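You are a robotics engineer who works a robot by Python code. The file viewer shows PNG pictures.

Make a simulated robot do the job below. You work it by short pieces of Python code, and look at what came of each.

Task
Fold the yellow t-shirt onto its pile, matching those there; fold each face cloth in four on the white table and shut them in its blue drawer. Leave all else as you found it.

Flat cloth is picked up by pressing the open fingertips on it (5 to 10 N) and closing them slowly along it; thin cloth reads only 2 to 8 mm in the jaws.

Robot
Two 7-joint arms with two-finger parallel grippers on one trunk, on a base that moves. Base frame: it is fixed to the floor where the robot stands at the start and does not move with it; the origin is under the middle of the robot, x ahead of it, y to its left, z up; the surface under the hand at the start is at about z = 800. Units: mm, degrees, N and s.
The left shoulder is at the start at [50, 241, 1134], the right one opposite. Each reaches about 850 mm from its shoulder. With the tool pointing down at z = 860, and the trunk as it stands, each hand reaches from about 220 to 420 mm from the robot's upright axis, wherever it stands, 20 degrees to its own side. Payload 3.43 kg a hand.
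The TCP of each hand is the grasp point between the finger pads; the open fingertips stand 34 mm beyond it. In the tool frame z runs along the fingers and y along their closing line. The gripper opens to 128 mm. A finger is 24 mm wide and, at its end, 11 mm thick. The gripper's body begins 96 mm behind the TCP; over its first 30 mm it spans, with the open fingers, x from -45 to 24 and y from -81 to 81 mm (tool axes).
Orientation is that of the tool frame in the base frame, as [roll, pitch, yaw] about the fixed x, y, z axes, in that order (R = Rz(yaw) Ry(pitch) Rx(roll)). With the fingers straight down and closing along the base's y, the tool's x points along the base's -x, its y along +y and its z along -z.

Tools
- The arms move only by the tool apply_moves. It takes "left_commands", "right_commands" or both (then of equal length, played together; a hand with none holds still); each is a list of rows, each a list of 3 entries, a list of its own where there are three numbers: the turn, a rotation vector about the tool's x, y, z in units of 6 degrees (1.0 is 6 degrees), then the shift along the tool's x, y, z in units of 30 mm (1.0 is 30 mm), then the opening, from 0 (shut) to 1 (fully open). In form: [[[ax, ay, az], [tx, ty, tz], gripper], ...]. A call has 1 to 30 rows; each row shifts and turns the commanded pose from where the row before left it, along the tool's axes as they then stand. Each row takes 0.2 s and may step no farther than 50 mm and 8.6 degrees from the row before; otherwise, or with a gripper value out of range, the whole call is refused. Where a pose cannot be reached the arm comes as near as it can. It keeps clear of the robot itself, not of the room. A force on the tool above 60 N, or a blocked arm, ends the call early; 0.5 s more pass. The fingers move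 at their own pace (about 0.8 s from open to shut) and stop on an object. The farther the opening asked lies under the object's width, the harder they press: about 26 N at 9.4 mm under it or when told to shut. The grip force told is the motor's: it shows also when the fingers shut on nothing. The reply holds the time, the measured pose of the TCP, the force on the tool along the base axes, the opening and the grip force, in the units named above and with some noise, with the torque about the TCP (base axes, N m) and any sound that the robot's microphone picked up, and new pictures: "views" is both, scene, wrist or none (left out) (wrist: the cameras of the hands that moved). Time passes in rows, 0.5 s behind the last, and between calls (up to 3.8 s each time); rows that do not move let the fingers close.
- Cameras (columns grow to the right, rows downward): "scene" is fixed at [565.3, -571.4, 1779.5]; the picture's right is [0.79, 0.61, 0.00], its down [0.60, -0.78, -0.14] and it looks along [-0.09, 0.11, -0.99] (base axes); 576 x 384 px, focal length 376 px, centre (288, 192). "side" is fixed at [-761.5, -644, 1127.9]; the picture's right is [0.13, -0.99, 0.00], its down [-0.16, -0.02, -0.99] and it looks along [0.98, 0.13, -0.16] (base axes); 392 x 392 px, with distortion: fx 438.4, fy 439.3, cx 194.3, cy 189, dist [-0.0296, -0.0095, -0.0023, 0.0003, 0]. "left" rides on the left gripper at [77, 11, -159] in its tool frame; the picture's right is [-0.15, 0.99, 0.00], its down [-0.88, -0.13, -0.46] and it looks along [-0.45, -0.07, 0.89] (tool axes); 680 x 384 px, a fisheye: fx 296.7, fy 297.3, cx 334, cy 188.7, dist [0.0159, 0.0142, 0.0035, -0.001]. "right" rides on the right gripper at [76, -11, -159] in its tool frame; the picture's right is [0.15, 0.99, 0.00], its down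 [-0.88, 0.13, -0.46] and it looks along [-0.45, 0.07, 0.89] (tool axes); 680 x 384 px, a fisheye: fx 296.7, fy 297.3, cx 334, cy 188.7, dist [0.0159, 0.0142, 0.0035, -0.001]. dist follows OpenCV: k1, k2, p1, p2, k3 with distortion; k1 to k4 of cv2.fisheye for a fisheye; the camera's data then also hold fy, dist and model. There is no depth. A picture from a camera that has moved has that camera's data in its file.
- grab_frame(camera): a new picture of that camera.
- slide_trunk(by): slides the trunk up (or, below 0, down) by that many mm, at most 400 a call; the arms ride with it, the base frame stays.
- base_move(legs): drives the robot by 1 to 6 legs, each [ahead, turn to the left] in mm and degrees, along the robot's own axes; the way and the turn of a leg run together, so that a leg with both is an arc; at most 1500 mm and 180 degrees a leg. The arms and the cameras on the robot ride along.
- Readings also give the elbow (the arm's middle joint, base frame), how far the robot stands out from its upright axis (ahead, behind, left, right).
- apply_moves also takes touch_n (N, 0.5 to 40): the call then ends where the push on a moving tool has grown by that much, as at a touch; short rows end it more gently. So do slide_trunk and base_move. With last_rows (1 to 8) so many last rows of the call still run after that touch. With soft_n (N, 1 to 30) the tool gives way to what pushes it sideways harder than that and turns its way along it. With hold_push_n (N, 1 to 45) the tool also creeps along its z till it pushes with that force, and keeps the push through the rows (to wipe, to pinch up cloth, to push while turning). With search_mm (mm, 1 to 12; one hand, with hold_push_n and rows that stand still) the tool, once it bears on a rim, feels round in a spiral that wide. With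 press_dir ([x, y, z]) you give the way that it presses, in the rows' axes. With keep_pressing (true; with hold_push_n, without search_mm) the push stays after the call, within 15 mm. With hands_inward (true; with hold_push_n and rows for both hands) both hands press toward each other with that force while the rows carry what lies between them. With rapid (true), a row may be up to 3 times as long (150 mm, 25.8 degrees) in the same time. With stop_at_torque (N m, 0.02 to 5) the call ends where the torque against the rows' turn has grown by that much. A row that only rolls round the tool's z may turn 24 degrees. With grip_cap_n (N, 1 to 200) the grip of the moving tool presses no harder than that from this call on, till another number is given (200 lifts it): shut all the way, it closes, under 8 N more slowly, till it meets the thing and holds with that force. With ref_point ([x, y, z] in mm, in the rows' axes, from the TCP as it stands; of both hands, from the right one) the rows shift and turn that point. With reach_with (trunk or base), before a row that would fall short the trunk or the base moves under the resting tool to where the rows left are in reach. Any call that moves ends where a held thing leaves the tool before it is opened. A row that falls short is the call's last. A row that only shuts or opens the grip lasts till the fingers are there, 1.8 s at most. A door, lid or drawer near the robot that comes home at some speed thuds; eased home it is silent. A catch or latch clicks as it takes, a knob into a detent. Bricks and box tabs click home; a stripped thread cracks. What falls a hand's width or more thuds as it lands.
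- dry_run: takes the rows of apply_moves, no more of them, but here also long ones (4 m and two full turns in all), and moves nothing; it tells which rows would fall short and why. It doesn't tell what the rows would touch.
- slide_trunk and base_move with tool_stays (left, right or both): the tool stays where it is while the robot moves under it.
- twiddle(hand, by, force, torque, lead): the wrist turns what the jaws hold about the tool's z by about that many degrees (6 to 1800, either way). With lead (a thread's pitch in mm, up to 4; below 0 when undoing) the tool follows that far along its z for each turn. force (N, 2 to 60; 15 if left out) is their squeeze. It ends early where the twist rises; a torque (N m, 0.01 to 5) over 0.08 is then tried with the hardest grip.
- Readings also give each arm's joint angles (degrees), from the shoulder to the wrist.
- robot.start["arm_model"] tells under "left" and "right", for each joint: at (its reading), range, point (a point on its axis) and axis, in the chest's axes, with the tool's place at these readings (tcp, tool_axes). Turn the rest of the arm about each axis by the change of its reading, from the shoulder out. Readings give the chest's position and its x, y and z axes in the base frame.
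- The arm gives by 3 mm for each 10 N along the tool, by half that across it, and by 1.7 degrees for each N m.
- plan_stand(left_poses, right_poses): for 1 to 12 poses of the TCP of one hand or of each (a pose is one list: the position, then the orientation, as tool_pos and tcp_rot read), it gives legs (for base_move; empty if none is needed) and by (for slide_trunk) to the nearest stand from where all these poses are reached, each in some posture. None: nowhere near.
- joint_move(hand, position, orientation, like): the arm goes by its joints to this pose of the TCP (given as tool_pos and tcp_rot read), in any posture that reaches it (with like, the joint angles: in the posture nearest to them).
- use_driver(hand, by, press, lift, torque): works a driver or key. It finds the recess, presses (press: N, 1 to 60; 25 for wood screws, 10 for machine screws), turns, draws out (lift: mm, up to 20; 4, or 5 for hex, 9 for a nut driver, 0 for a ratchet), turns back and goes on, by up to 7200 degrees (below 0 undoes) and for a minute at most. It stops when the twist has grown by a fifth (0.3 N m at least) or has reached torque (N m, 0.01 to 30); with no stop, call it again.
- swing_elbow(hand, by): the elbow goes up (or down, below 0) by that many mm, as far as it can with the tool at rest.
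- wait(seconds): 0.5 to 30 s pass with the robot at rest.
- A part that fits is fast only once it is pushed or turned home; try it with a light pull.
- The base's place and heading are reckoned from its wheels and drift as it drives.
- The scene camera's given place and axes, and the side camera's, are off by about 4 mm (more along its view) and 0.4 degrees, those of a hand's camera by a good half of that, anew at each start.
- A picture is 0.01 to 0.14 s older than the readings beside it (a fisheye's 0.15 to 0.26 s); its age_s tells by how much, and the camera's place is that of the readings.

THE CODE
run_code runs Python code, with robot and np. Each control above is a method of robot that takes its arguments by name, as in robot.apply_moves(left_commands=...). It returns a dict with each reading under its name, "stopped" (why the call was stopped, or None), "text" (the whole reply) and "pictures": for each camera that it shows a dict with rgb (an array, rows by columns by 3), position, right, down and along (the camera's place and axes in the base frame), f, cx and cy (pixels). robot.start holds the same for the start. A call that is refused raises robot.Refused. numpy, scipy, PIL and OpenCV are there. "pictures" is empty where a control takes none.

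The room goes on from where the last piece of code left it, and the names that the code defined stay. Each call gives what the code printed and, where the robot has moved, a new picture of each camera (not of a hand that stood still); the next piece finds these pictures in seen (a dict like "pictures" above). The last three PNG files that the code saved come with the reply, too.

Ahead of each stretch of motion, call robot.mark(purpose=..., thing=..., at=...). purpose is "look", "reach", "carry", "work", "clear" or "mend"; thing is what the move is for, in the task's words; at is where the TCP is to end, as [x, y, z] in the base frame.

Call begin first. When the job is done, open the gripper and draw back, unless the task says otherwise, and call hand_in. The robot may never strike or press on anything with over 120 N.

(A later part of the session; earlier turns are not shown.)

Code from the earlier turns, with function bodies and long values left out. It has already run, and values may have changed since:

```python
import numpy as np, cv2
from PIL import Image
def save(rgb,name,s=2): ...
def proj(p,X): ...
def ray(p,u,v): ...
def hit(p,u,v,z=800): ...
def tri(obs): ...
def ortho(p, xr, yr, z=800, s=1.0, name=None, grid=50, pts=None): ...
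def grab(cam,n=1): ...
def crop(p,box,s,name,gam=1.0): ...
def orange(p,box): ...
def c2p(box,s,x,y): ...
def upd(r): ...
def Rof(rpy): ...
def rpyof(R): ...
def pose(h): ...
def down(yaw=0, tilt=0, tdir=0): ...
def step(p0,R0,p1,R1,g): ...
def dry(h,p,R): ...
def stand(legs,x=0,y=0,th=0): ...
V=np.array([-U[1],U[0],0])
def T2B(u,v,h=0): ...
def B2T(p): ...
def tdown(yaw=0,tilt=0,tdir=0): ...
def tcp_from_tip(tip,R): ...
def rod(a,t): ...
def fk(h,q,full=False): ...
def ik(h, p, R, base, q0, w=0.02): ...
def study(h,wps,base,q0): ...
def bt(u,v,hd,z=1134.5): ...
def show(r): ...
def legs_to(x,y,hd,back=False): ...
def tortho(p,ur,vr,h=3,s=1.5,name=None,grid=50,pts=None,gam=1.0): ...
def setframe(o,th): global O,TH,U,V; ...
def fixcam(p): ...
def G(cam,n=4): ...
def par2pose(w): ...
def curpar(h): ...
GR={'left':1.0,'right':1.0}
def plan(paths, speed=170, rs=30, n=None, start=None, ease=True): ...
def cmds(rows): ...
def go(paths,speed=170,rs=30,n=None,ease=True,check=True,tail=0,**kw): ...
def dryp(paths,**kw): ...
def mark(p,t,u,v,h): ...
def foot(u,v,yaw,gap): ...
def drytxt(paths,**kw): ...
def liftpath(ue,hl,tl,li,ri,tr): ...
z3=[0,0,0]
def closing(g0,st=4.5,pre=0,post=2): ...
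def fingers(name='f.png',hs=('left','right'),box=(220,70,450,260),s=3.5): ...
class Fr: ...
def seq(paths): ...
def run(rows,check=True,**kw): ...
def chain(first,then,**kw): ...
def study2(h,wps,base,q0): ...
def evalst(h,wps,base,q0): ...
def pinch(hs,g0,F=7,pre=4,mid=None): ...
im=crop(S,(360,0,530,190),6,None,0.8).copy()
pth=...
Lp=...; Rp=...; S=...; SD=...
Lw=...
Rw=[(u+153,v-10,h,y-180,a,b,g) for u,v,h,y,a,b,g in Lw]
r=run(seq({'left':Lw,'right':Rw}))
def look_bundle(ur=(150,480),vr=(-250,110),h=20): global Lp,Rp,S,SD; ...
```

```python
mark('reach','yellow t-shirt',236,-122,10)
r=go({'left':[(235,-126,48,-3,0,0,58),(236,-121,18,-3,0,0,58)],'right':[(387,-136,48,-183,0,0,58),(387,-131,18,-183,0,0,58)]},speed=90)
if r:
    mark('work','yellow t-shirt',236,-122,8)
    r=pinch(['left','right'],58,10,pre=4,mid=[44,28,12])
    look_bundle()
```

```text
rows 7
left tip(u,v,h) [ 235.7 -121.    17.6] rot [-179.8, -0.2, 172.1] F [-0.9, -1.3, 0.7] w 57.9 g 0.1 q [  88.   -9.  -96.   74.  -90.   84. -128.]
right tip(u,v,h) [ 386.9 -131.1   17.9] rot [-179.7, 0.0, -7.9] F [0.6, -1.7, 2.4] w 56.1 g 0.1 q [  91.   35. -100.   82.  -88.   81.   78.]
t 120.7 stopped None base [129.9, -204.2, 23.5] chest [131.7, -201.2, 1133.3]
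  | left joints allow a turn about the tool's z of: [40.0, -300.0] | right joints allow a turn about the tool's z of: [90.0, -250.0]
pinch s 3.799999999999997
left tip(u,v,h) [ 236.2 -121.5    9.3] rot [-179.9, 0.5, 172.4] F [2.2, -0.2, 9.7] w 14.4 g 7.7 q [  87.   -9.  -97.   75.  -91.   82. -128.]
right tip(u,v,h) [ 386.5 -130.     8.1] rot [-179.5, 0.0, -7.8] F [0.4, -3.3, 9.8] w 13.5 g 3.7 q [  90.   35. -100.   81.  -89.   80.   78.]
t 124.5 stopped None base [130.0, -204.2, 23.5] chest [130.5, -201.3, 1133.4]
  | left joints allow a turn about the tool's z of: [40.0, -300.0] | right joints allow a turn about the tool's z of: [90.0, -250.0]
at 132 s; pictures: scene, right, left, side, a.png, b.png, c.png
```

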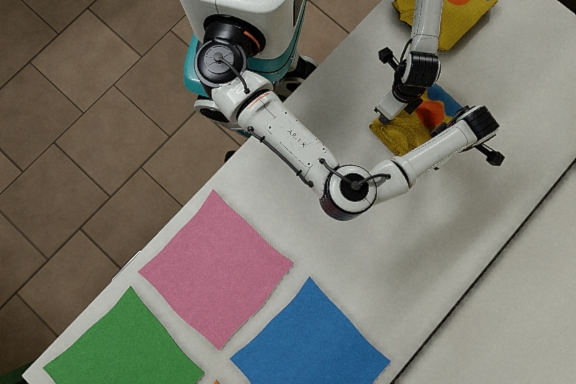

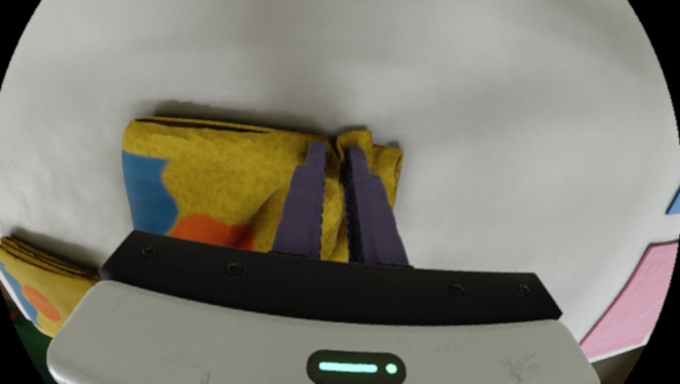

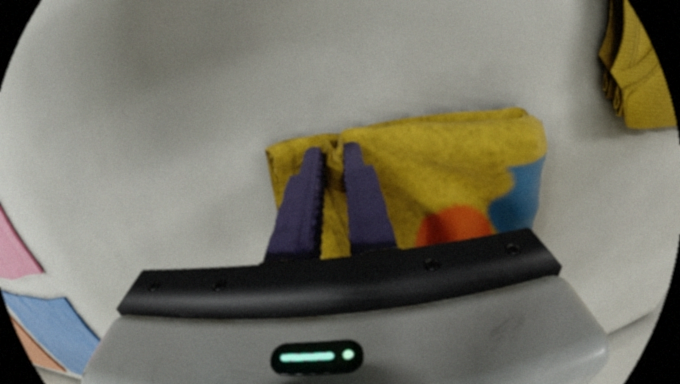

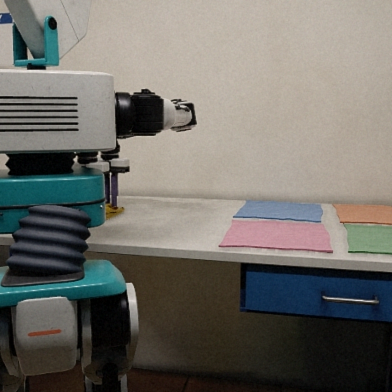

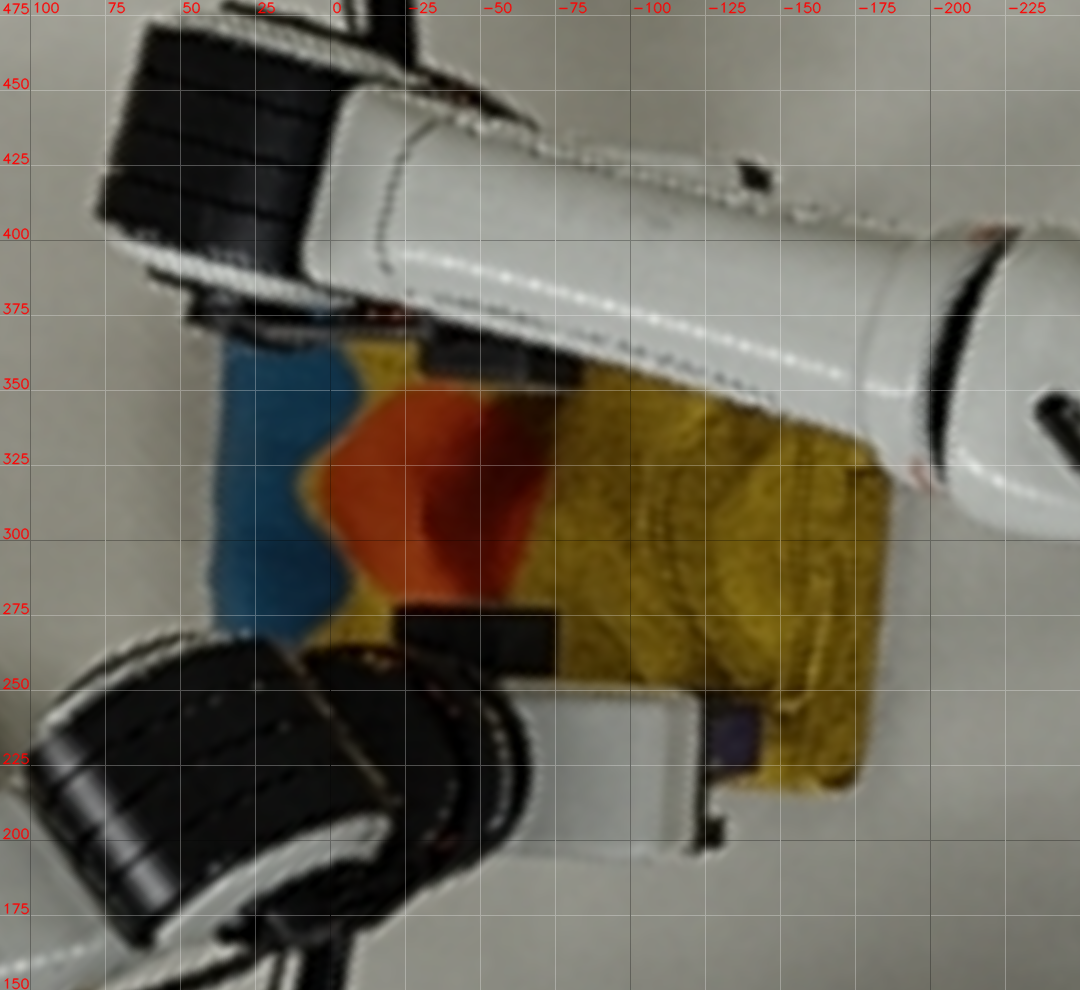

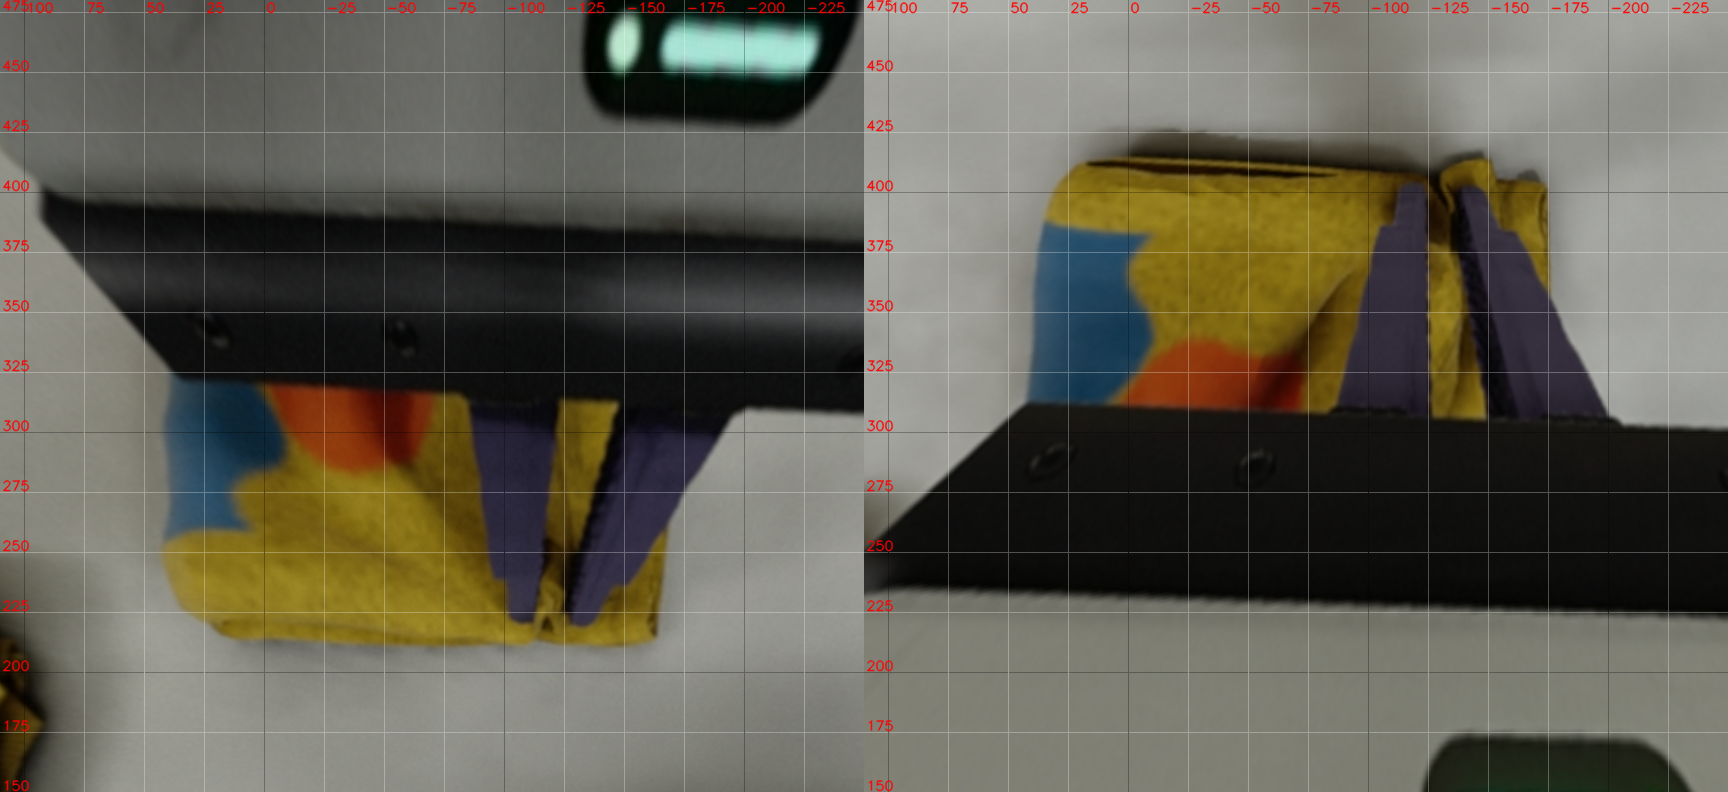

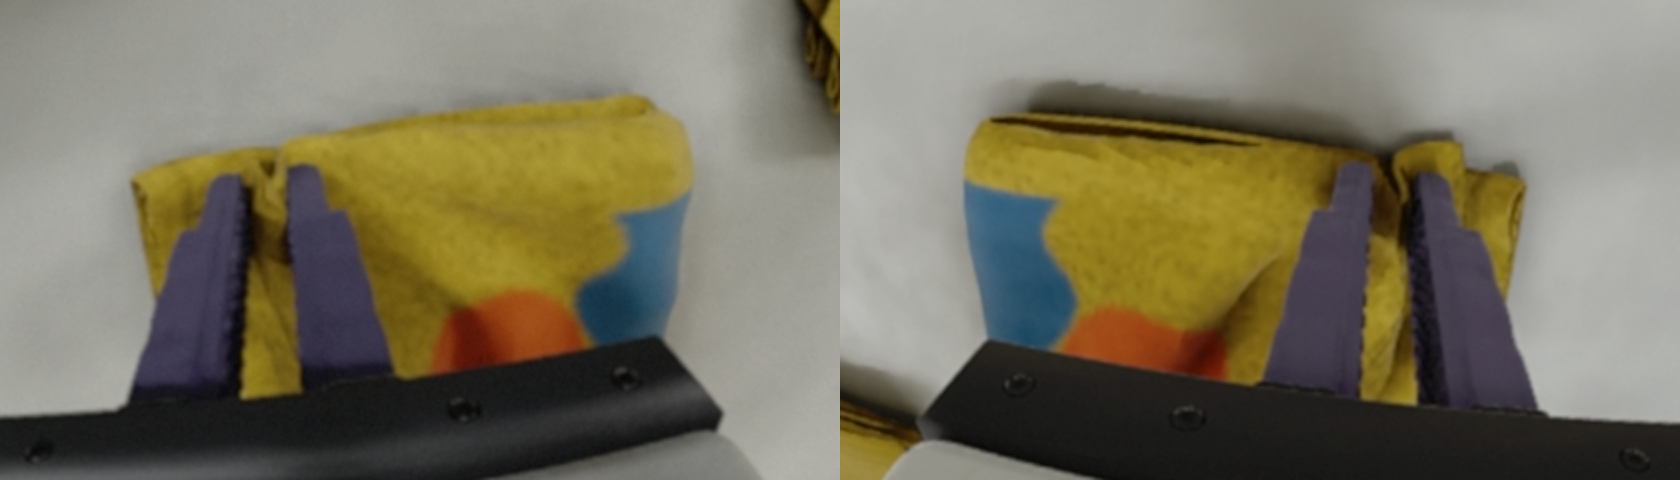

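```python
mark('carry','yellow t-shirt',236,-112,55)
first={'left':[(236.2,-121.5,9,-3,0,0,0)]*1+[(236.2,-121.5,10,-3,0,0,0)],'right':[(386.5,-130,8,-183,0,0,0)]*1+[(386.5,-130,9,-183,0,0,0)]}
r=upd(robot.apply_moves(left_commands=[[z3,z3,0]],right_commands=[[z3,z3,0]])); show(r)
r=go({'left':[(236,-114,55,-3,0,4,0)],'right':[(386.5,-123,55,-183,0,4,0)]},speed=60)
if r:
    S=G('scene',4); SD=G('side',4); Rp=G('right');Lp=G('left')
    Image.fromarray(np.hstack([crop(Lp,(230,80,560,280),2.6,None,0.8),crop(Rp,(110,80,440,280),2.6,None,0.8)])).save('c.png')
    Image.fromarray(np.hstack([crop(SD,(80,160,160,240),10,None,0.7),crop(S,(355,90,435,170),10,None,0.7)])).save('b.png')
```

```text
left tip(u,v,h) [ 236.3 -122.2    9.6] rot [-179.9, 0.6, 172.2] F [0.1, -0.7, 11.3] w 9.0 g 22.1 q [  87.   -9.  -97.   75.  -91.   82. -128.]
right tip(u,v,h) [ 386.5 -129.8    8. ] rot [-179.4, 0.1, -7.7] F [0.0, -2.4, 10.8] w 8.1 g 12.8 q [  90.   35. -100.   81.  -88.   80.   78.]
t 138.3 stopped None base [129.9, -204.2, 23.5] chest [130.3, -201.3, 1133.4]
  | left joints allow a turn about the tool's z of: [40.0, -300.0] | right joints allow a turn about the tool's z of: [90.0, -250.0]
rows 6
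left tip(u,v,h) [ 236.  -113.2   49.6] rot [176.1, -0.9, 172.2] F [-0.1, 0.0, -0.8] w 7.8 g 19.3 q [  92.  -10.  -95.   73.  -88.   89. -128.]
right tip(u,v,h) [ 386.5 -123.7   49.2] rot [-176.2, 0.2, -7.6] F [2.5, -0.3, -2.3] w 7.8 g 11.3 q [ 93.  37. -97.  84. -86.  82.  78.]
t 140.0 stopped None base [129.9, -204.2, 23.5] chest [131.8, -201.1, 1133.3]
  | left joints allow a turn about the tool's z of: [40.0, -300.0] | right joints allow a turn about the tool's z of: [90.0, -250.0]
at 140 s; pictures: scene, right, left, side, c.png, b.png
```

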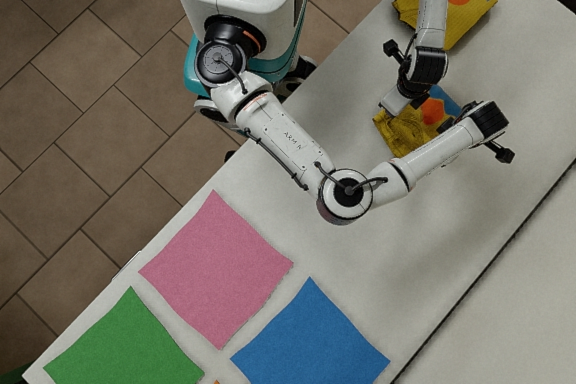

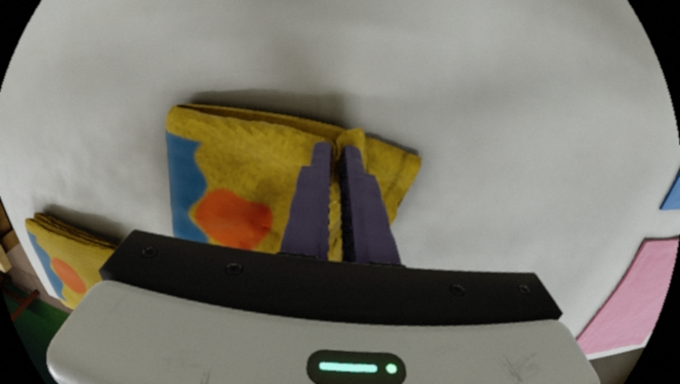

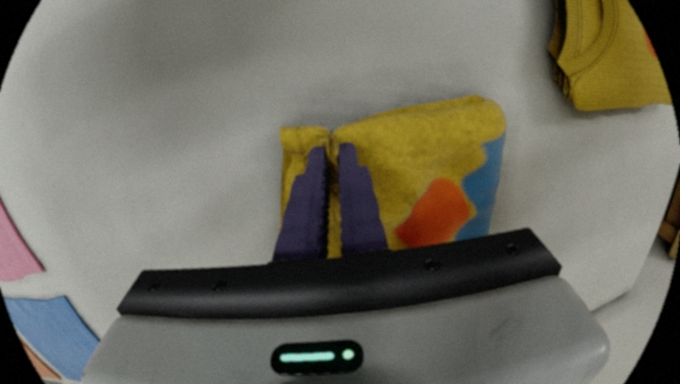

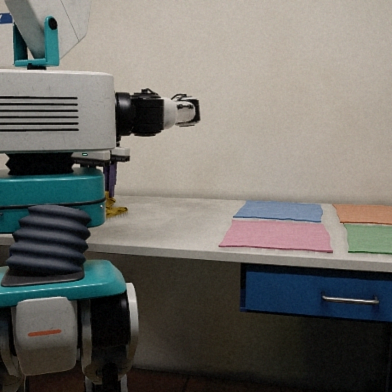

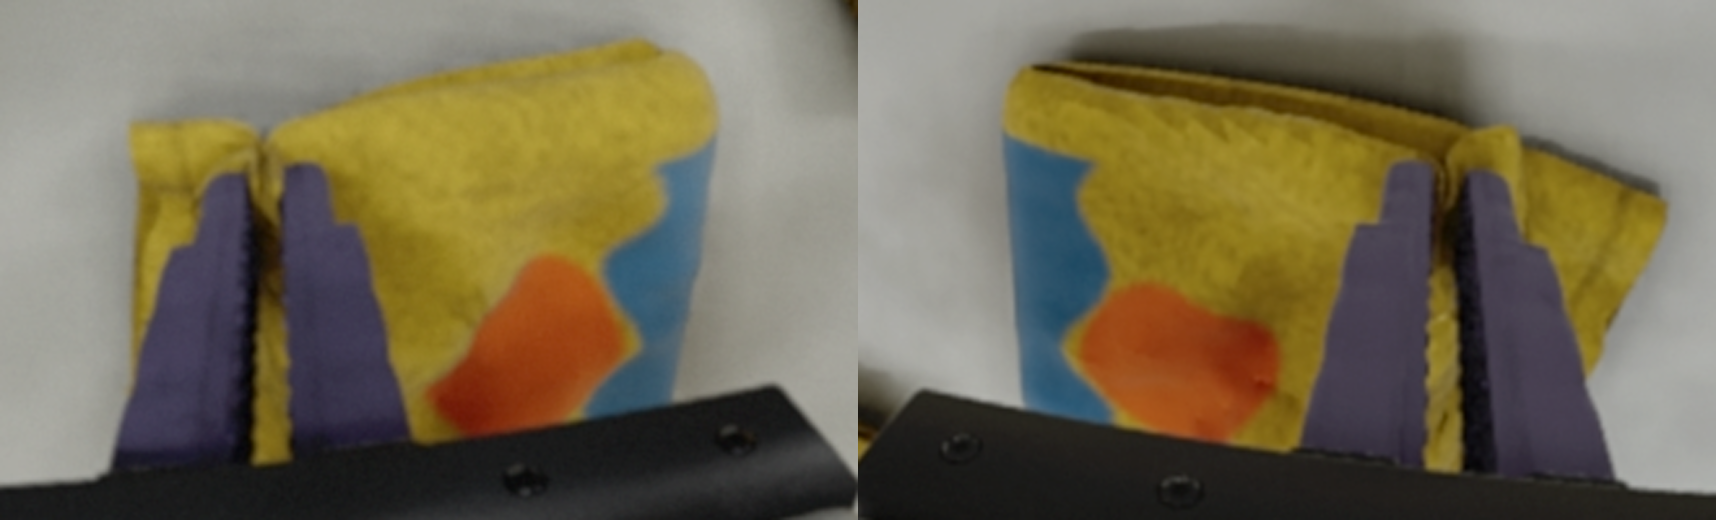

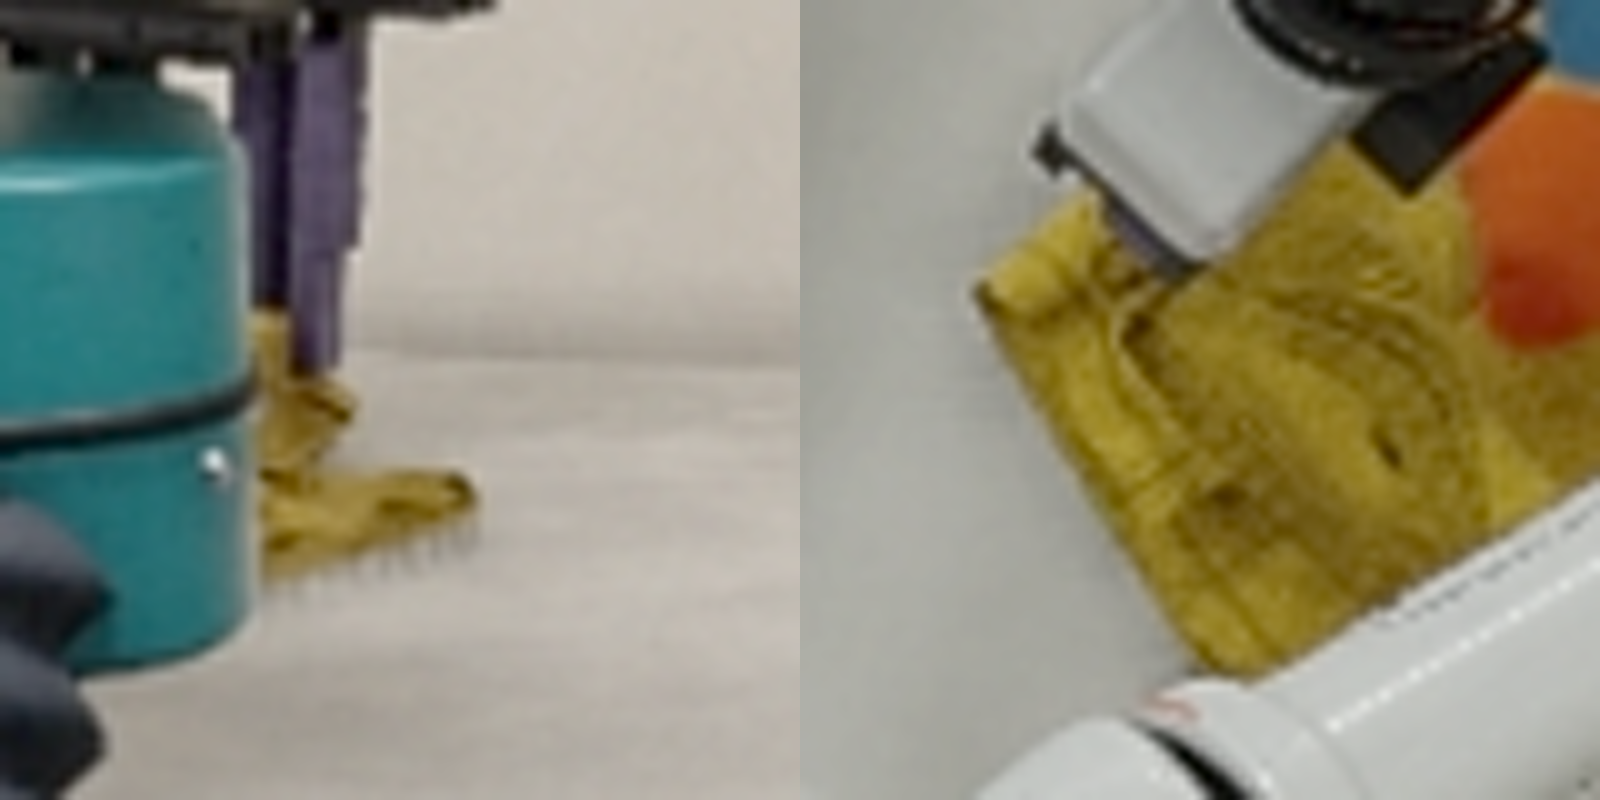

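```python
mark('mend','yellow t-shirt',387,-138,25)
Lw=[(236,-117,35,-3,0,2,0),(236,-120,20,-3,0,0,0),(236,-121,13,-3,0,0,0)]+[(236,-121,12.5-0.1*i,-3,0,0,0) for i in range(5)]
Rw=[(386.5,-127,35,-183,0,2,0),(386.5,-130,20,-183,0,0,0),(386.5,-131,14,-183,0,0,0),(386.5,-131,13,-183,0,0,30),(386.5,-132,13,-183,0,0,56),(386.5,-133,14,-183,0,0,60),(386.5,-137,22,-183,0,0,80),(386.5,-141,30,-183,0,0,84)]
r=run(seq({'left':Lw,'right':Rw}))
if r:
    S=G('scene',4); Rp=G('right');Lp=G('left')
    Image.fromarray(np.hstack([tortho(Rp,(280,450),(-240,80),8,4,None,25,foot(386.5,-141,177,84))])).save('a.png')
    crop(Rp,(100,70,460,290),3.5,'c.png',0.8)
```

```text
rows 8
left tip(u,v,h) [ 236.2 -120.3   13.8] rot [179.9, 0.2, 172.2] F [-1.1, 1.8, 4.7] w 8.1 g 20.0 q [  88.   -9.  -97.   75.  -91.   83. -128.]
right tip(u,v,h) [ 386.5 -140.6   31. ] rot [180.0, -0.3, -8.0] F [0.7, 0.1, -2.2] w 84.0 g 0.0 q [ 92.  37. -98.  84. -88.  83.  78.]
t 142.5 stopped None base [129.9, -204.2, 23.5] chest [131.5, -201.1, 1133.3]
  | left joints allow a turn about the tool's z of: [40.0, -300.0] | right joints allow a turn about the tool's z of: [90.0, -250.0]
at 145 s; pictures: scene, right, left, side, a.png, c.png
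```

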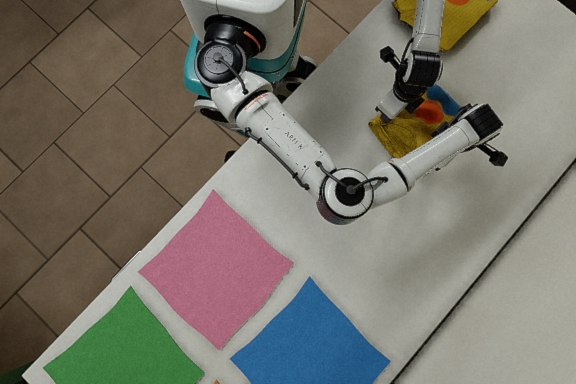

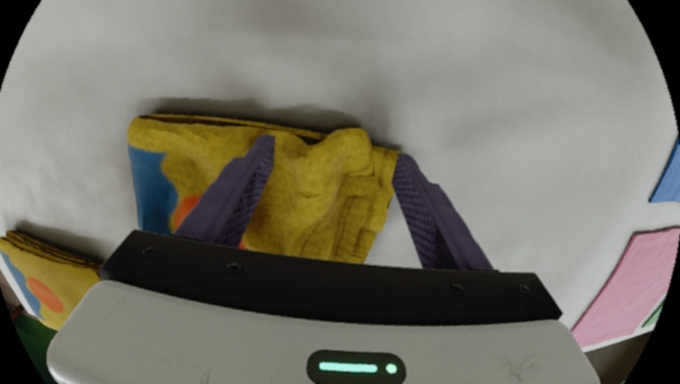

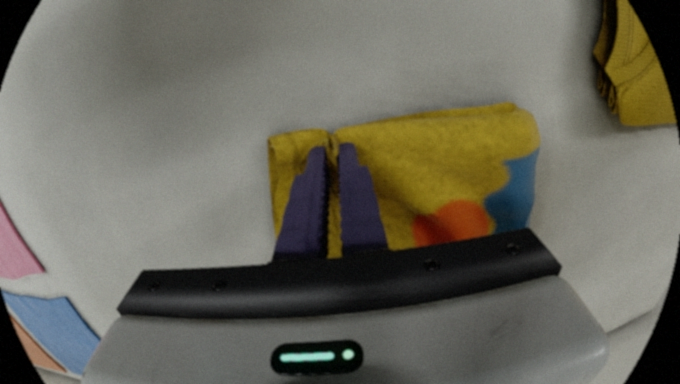

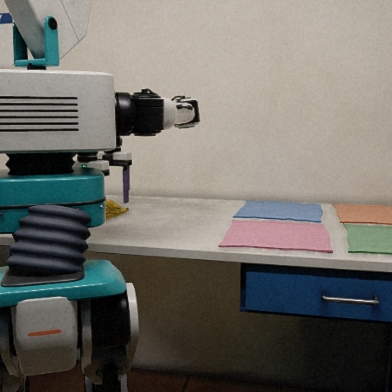

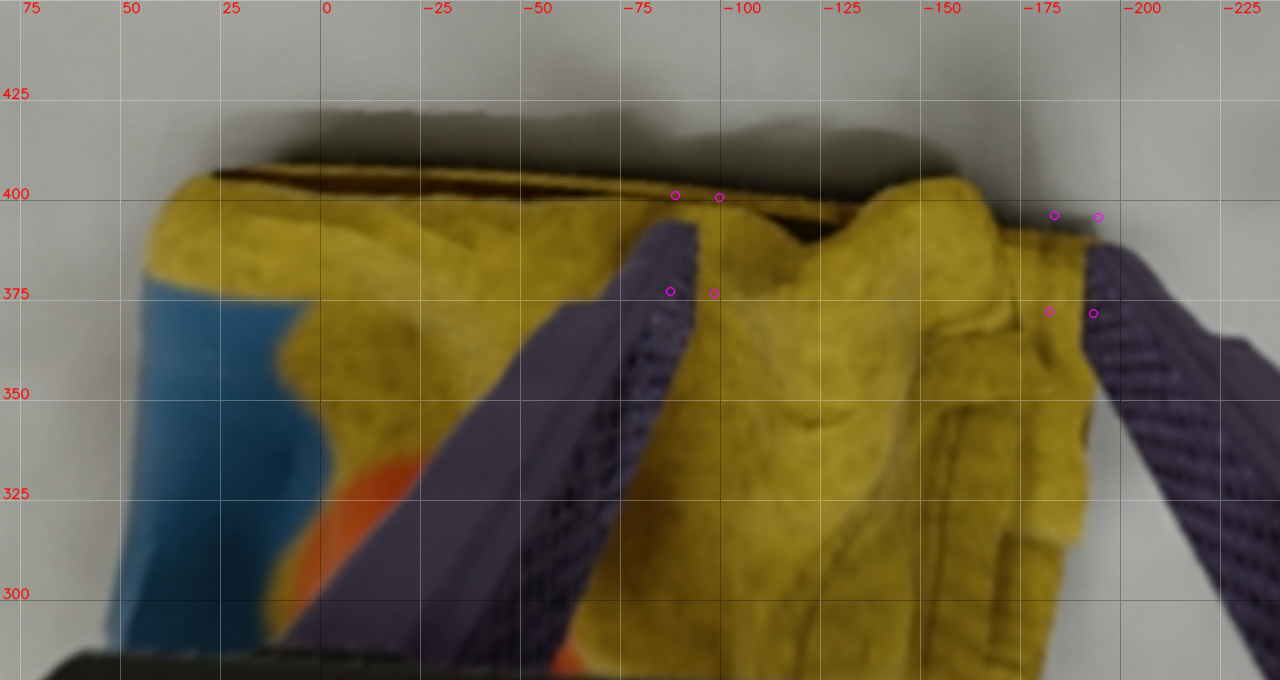

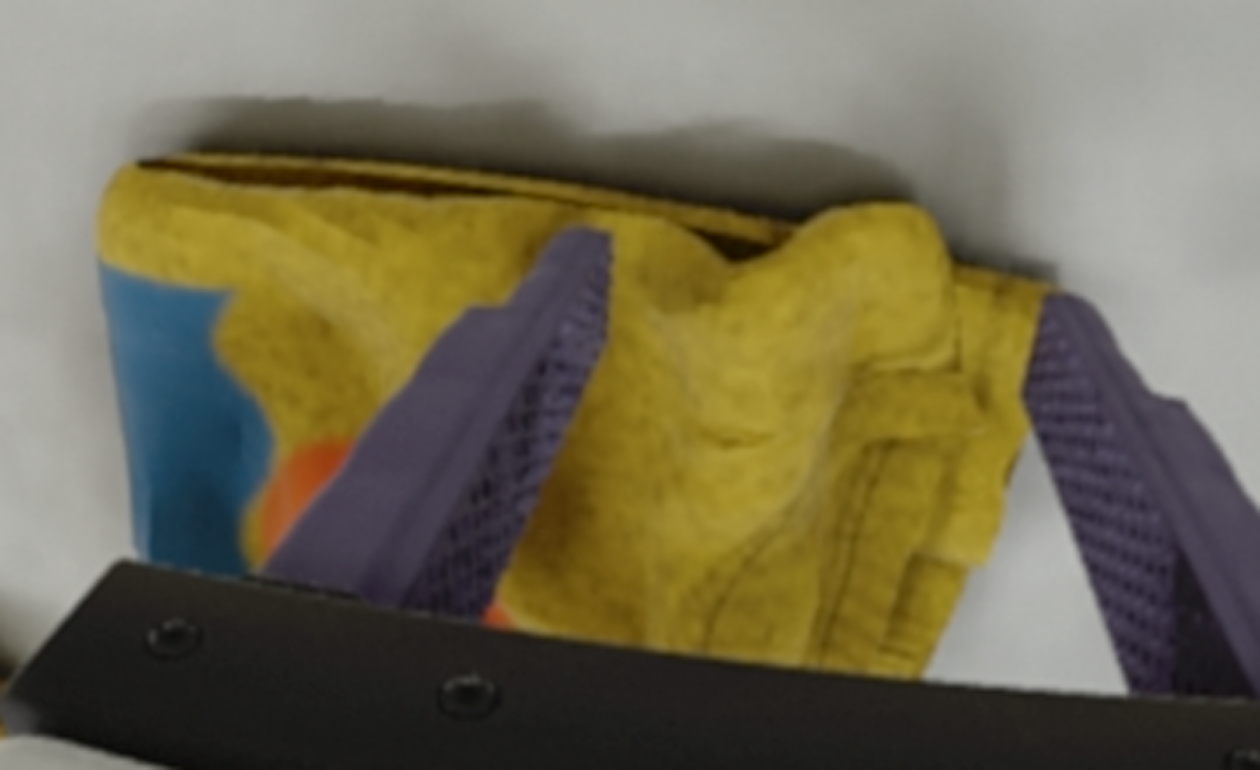

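```python
mark('mend','yellow t-shirt',375,-125,7)
r=go({'right':[(376,-138,26,-184,0,2,80),(375,-137,15,-184,0,2.5,80)]},speed=50,n=3)
p,R=pose('right'); dv=R.T@V
rows=[[z3,z3,80/128]]*4+[[z3,[float(dv[0]*s/30),float(dv[1]*s/30),0],g/128] for s,g in((3,64),(3,48),(3,32),(3,14))]
r=upd(robot.apply_moves(right_commands=rows,hold_push_n=12)); show(r)
r=upd(robot.apply_moves(right_commands=[[z3,z3,0]])); show(r); GR['right']=0
Rp=G('right'); crop(Rp,(100,70,460,290),3.5,'c.png',0.8);
```

```text
rows 3
left tip(u,v,h) [ 236.3 -120.3   13.7] rot [179.9, 0.2, 172.2] F [-1.2, 1.9, 4.8] w 8.1 g 20.5 q [  88.   -9.  -97.   75.  -91.   83. -128.]
right tip(u,v,h) [ 374.7 -137.5   14.5] rot [-177.7, 0.6, -8.8] F [0.9, -0.3, -0.4] w 80.1 g 0.1 q [ 90.  38. -98.  86. -89.  79.  80.]
t 146.3 stopped None base [129.9, -204.2, 23.5] chest [131.6, -201.2, 1133.3]
  | right joints allow a turn about the tool's z of: [90.0, -250.0]
left tip(u,v,h) [ 235.8 -120.4   13.6] rot [180.0, 0.3, 172.3] F [-0.3, 1.7, 4.8] w 8.1 g 19.6 q [  88.   -8.  -97.   75.  -91.   83. -128.]
right tip(u,v,h) [ 375.7 -122.9    6.5] rot [-177.1, 0.2, -8.7] F [-1.0, -1.3, 10.9] w 24.0 g 6.3 q [ 88.  36. -98.  84. -90.  78.  81.]
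t 148.9 stopped None base [130.0, -204.2, 23.5] chest [130.8, -201.1, 1133.4]
  | right joints allow a turn about the tool's z of: [90.0, -250.0]
left tip(u,v,h) [ 235.7 -120.4   13.8] rot [180.0, 0.3, 172.3] F [-0.1, 1.6, 4.6] w 8.1 g 19.9 q [  88.   -8.  -97.   75.  -91.   83. -128.]
right tip(u,v,h) [ 375.5 -122.4    7.2] rot [-176.7, 0.2, -9.0] F [-1.6, -0.4, 11.3] w 13.2 g 25.8 q [ 88.  36. -98.  85. -90.  78.  81.]
t 150.3 stopped None base [129.9, -204.2, 23.5] chest [130.5, -201.2, 1133.4]
  | right joints allow a turn about the tool's z of: [90.0, -250.0]
at 150 s; pictures: scene, right, side, c.png
```

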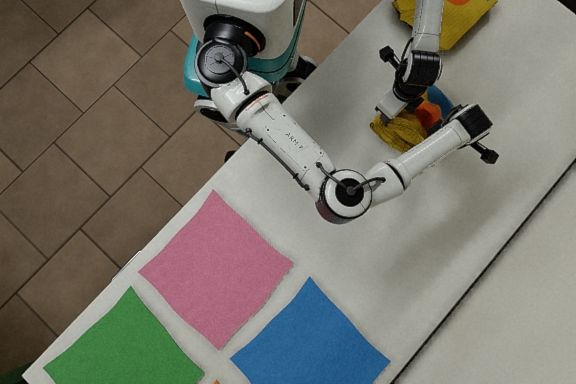

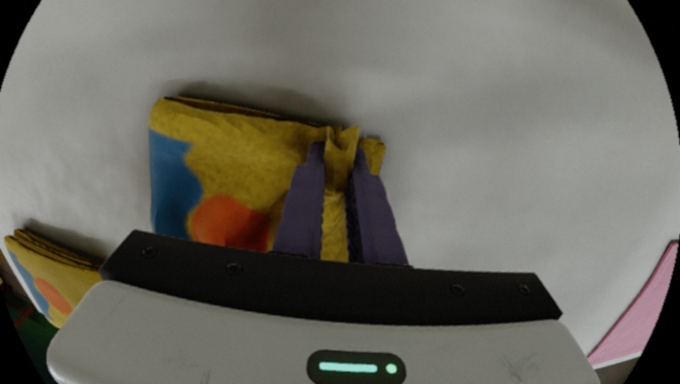

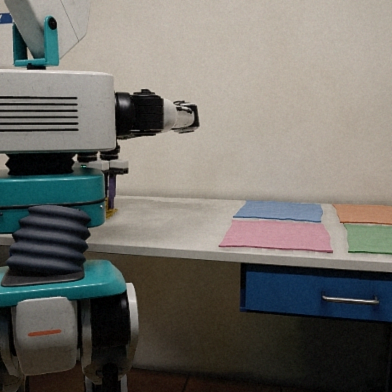

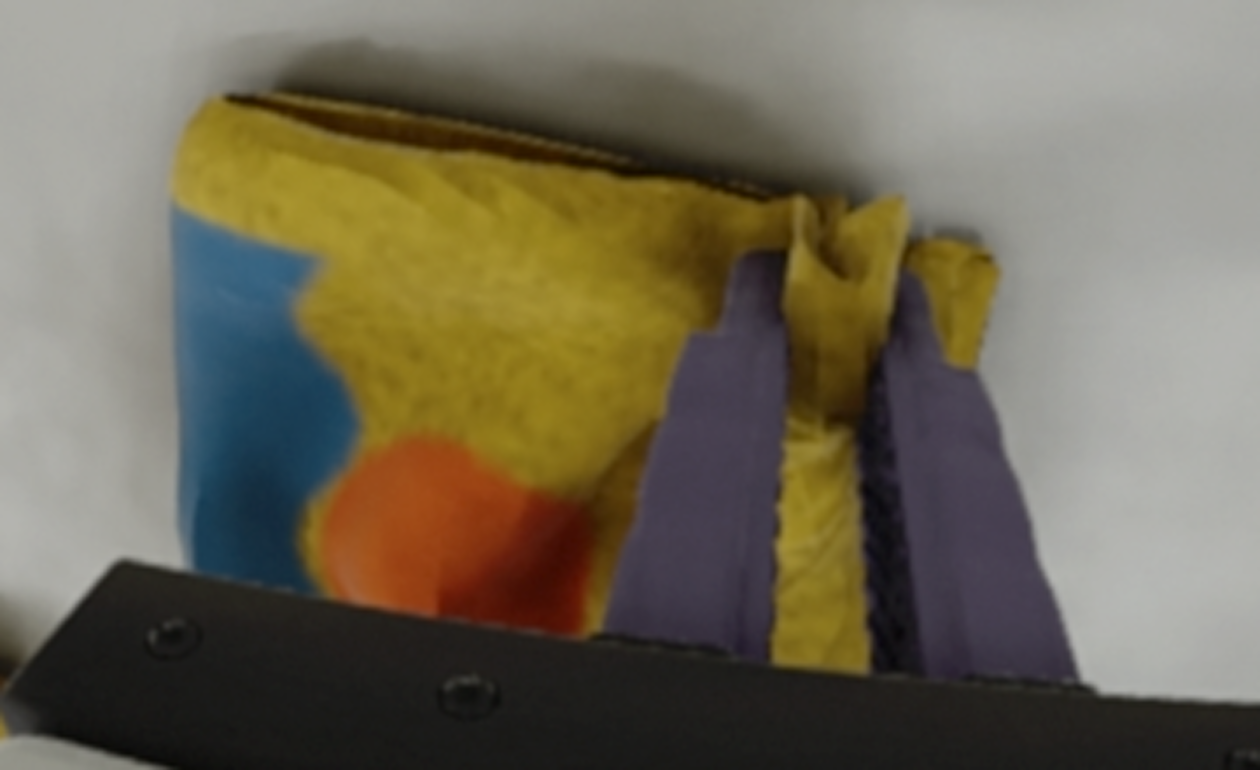

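```python
mark('carry','yellow t-shirt',236,-90,90)
r=go({'left':[(236,-114,45,-3,0,4,0),(236,-95,90,-3,0,10,0)],'right':[(375.5,-117,42,-184,0,5,0),(375.5,-99,88,-184,0,10,0)]},speed=80)
if r:
    S=G('scene',4); SD=G('side',4); Rp=G('right');Lp=G('left')
    Image.fromarray(np.hstack([crop(Lp,(230,80,560,280),2.6,None,0.8),crop(Rp,(110,80,440,280),2.6,None,0.8)])).save('c.png')
    Image.fromarray(np.hstack([crop(SD,(80,160,160,240),10,None,0.7),crop(S,(365,70,455,160),800/90,None,0.7)])).save('b.png')
```

```text
rows 8
left tip(u,v,h) [236.9 -95.6  88.7] rot [170.2, -0.7, 172.3] F [-0.1, -1.1, 0.6] w 7.8 g 19.3 q [  97.  -12.  -94.   72.  -87.   95. -128.]
right tip(u,v,h) [ 375.2 -100.6   80.5] rot [-171.2, 0.9, -8.5] F [-1.8, 1.1, -1.9] w 12.3 g 24.2 q [ 93.  38. -92.  86. -85.  81.  80.]
t 152.3 stopped None base [129.9, -204.2, 23.5] chest [131.7, -201.1, 1133.3]
  | left joints allow a turn about the tool's z of: [40.0, -300.0] | right joints allow a turn about the tool's z of: [90.0, -250.0]
at 153 s; pictures: scene, right, left, side, c.png, b.png
```

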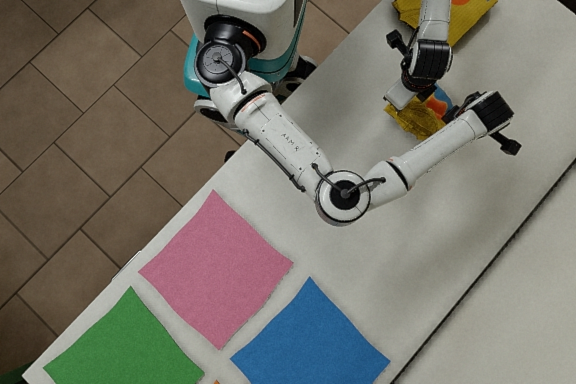

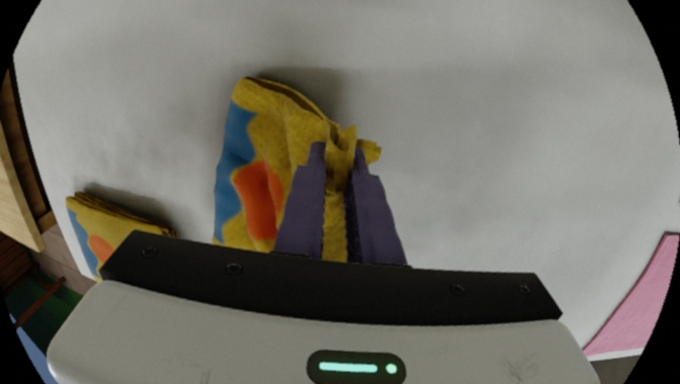

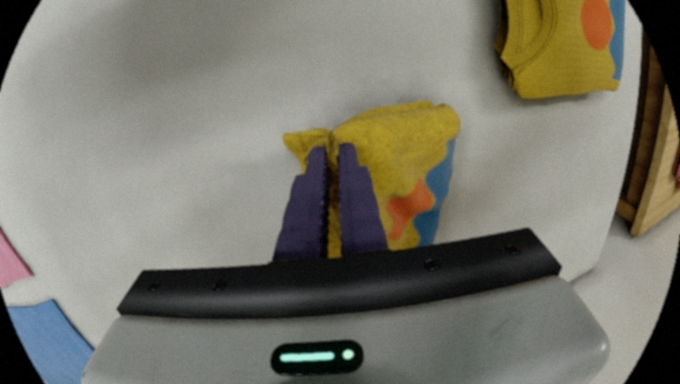

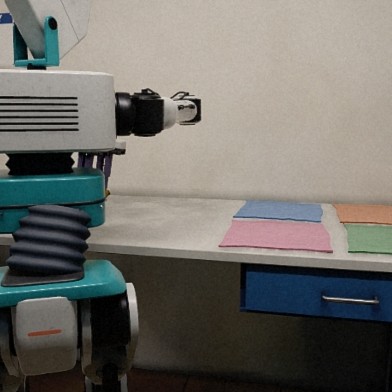

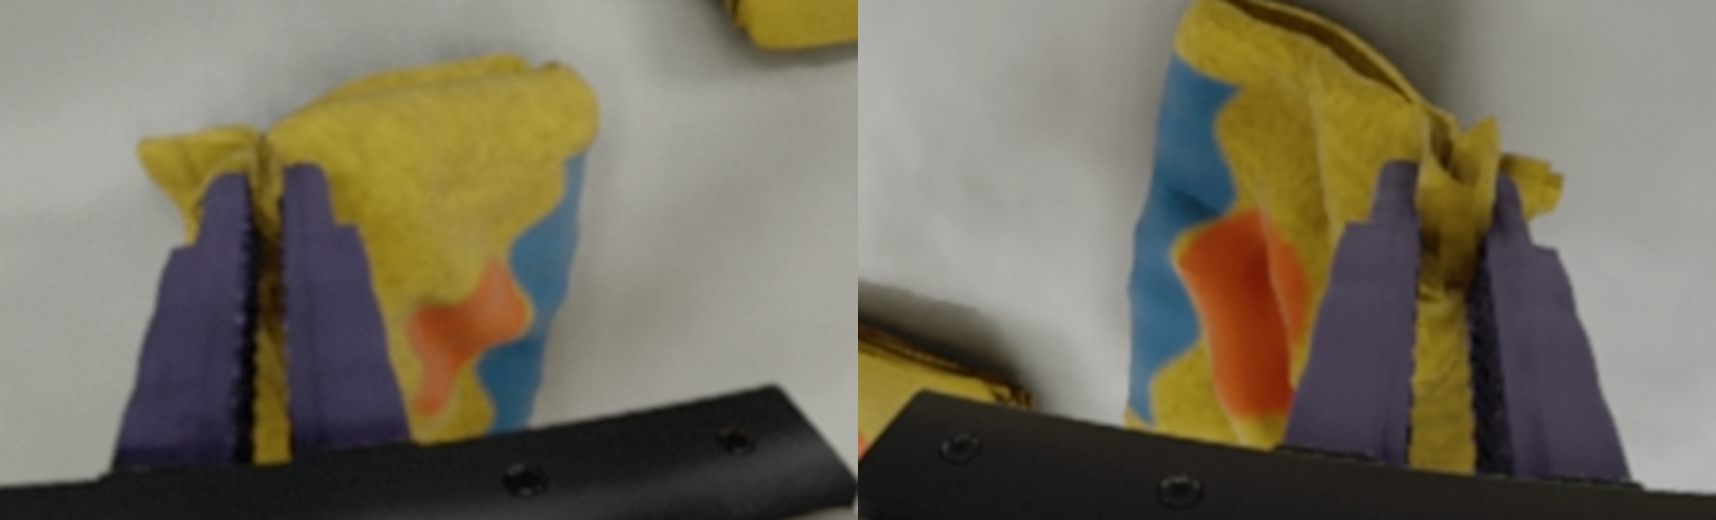

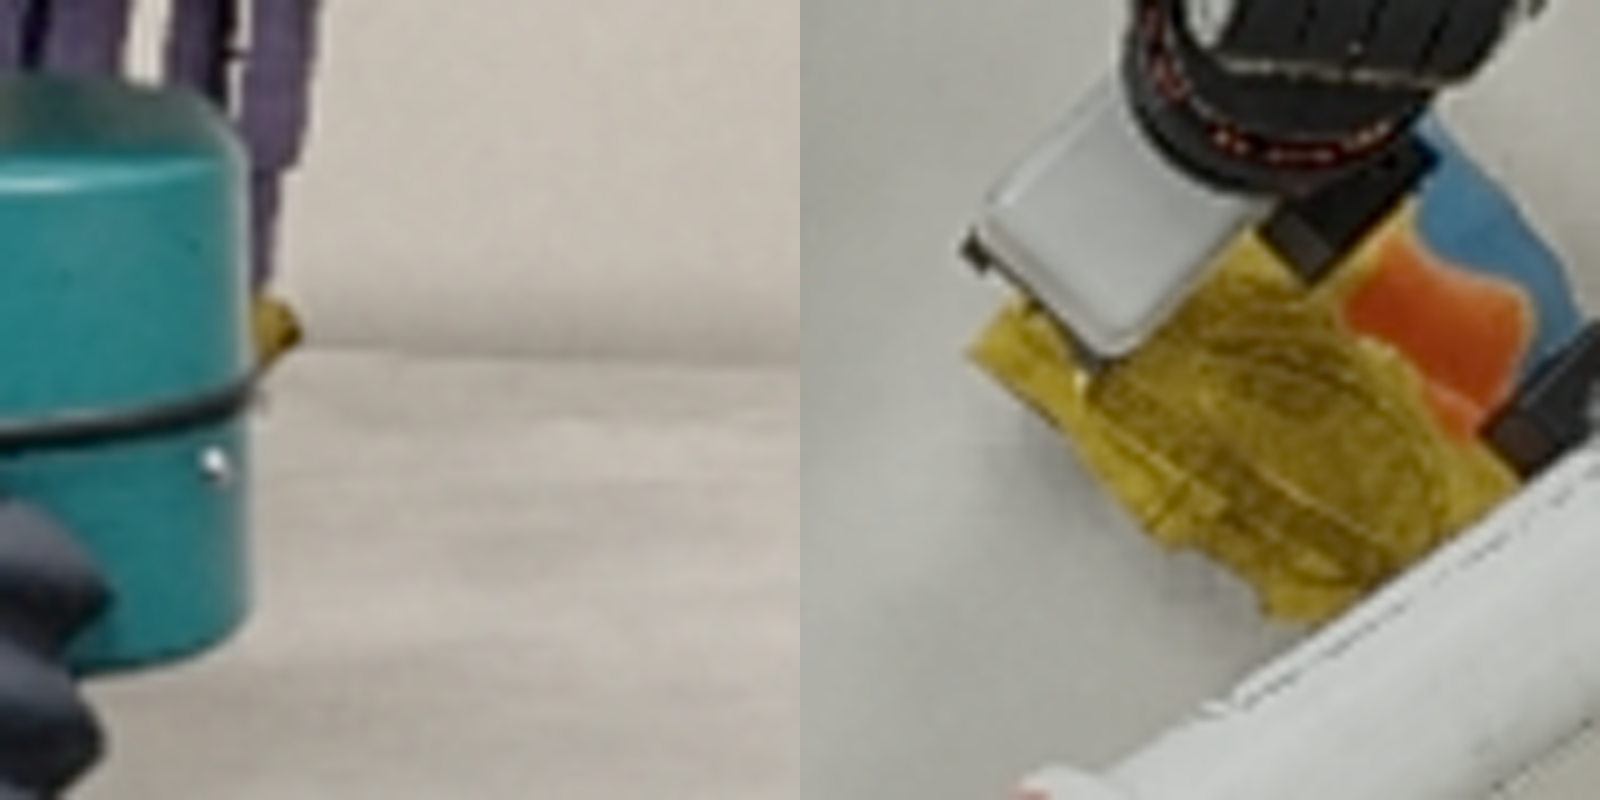

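```python
mark('carry','yellow t-shirt',65,290,215)
r=go({'left':[(234,-55,170,-4,0,18,0),(222,-5,222,-10,0,24,0)],'right':[(373,-60,170,-185,0,18,0),(360,-24,222,-191,0,24,0)]},speed=120)
if r:
    print(robot.plan_stand(right_poses=[[*par2pose((212,290,215,-185,0,30))[0],*rpyof(par2pose((212,290,215,-185,0,30))[1])]],left_poses=[[*par2pose((73,295,215,-5,0,30))[0],*rpyof(par2pose((73,295,215,-5,0,30))[1])]])['text'])
    WL=[(73,295,215,-5,0,30),(70,235,150,-5,0,18),(65,181,50,-5,0,0),(65,150,50,-5,0,0)]; WR=[(u+139,v-5,h,y-180,a,b) for u,v,h,y,a,b in WL]
    for d,hd in[(0,45),(0,52),(30,45),(30,52),(60,50)]:
        b=bt(-180+d*np.cos(np.radians((28+hd)/2)),-213+d*np.sin(np.radians((28+hd)/2)),hd); print(d,hd,'L',evalst('left',WL,b,[95,20,-95,60,-90,90,-140]),' R',evalst('right',WR,b,[95,30,-95,80,-90,90,90]))
    Rp=G('right');Lp=G('left')
    Image.fromarray(np.hstack([crop(Lp,(230,60,560,280),2.6,None,0.8),crop(Rp,(110,60,440,280),2.6,None,0.8)])).save('c.png')
```

```text
rows 10
left tip(u,v,h) [222.4  -5.  222.2] rot [156.2, -4.1, 165.8] F [0.0, -0.3, 0.3] w 7.5 g 19.0 q [ 119.   -7. -100.   74.  -74.  104. -142.]
right tip(u,v,h) [360.8 -24.1 222. ] rot [-156.2, 4.7, -14.9] F [-2.6, -0.8, -3.3] w 12.3 g 23.7 q [102.  35. -84.  83. -76.  80.  90.]
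t 155.1 stopped None base [129.9, -204.2, 23.5] chest [131.9, -201.2, 1135.0]
  | left joints allow a turn about the tool's z of: [30.0, -190.0] | right joints allow a turn about the tool's z of: [80.0, -260.0]
legs: [[0.0, -90.0], [-150.0, 0.0], [0.0, 105.0]]
by: 0.0
0 45 L   0/ 8   0/14   0/11   0/17  R   0/28   0/31   0/25   0/29
0 52 L   0/ 4   0/ 9   0/ 7   0/12  R   0/40   0/36   0/28   0/29
30 45 L   0/13   0/18   0/16   0/22  R   0/31   0/34   0/28   0/29
30 52 L   0/ 9   0/14   0/12   0/17  R   0/41   0/35   0/28   0/29
60 50 L   0/14   0/20   0/18   0/23  R   0/41   0/35   0/28   0/28
at 156 s; pictures: scene, right, left, side, c.png
```

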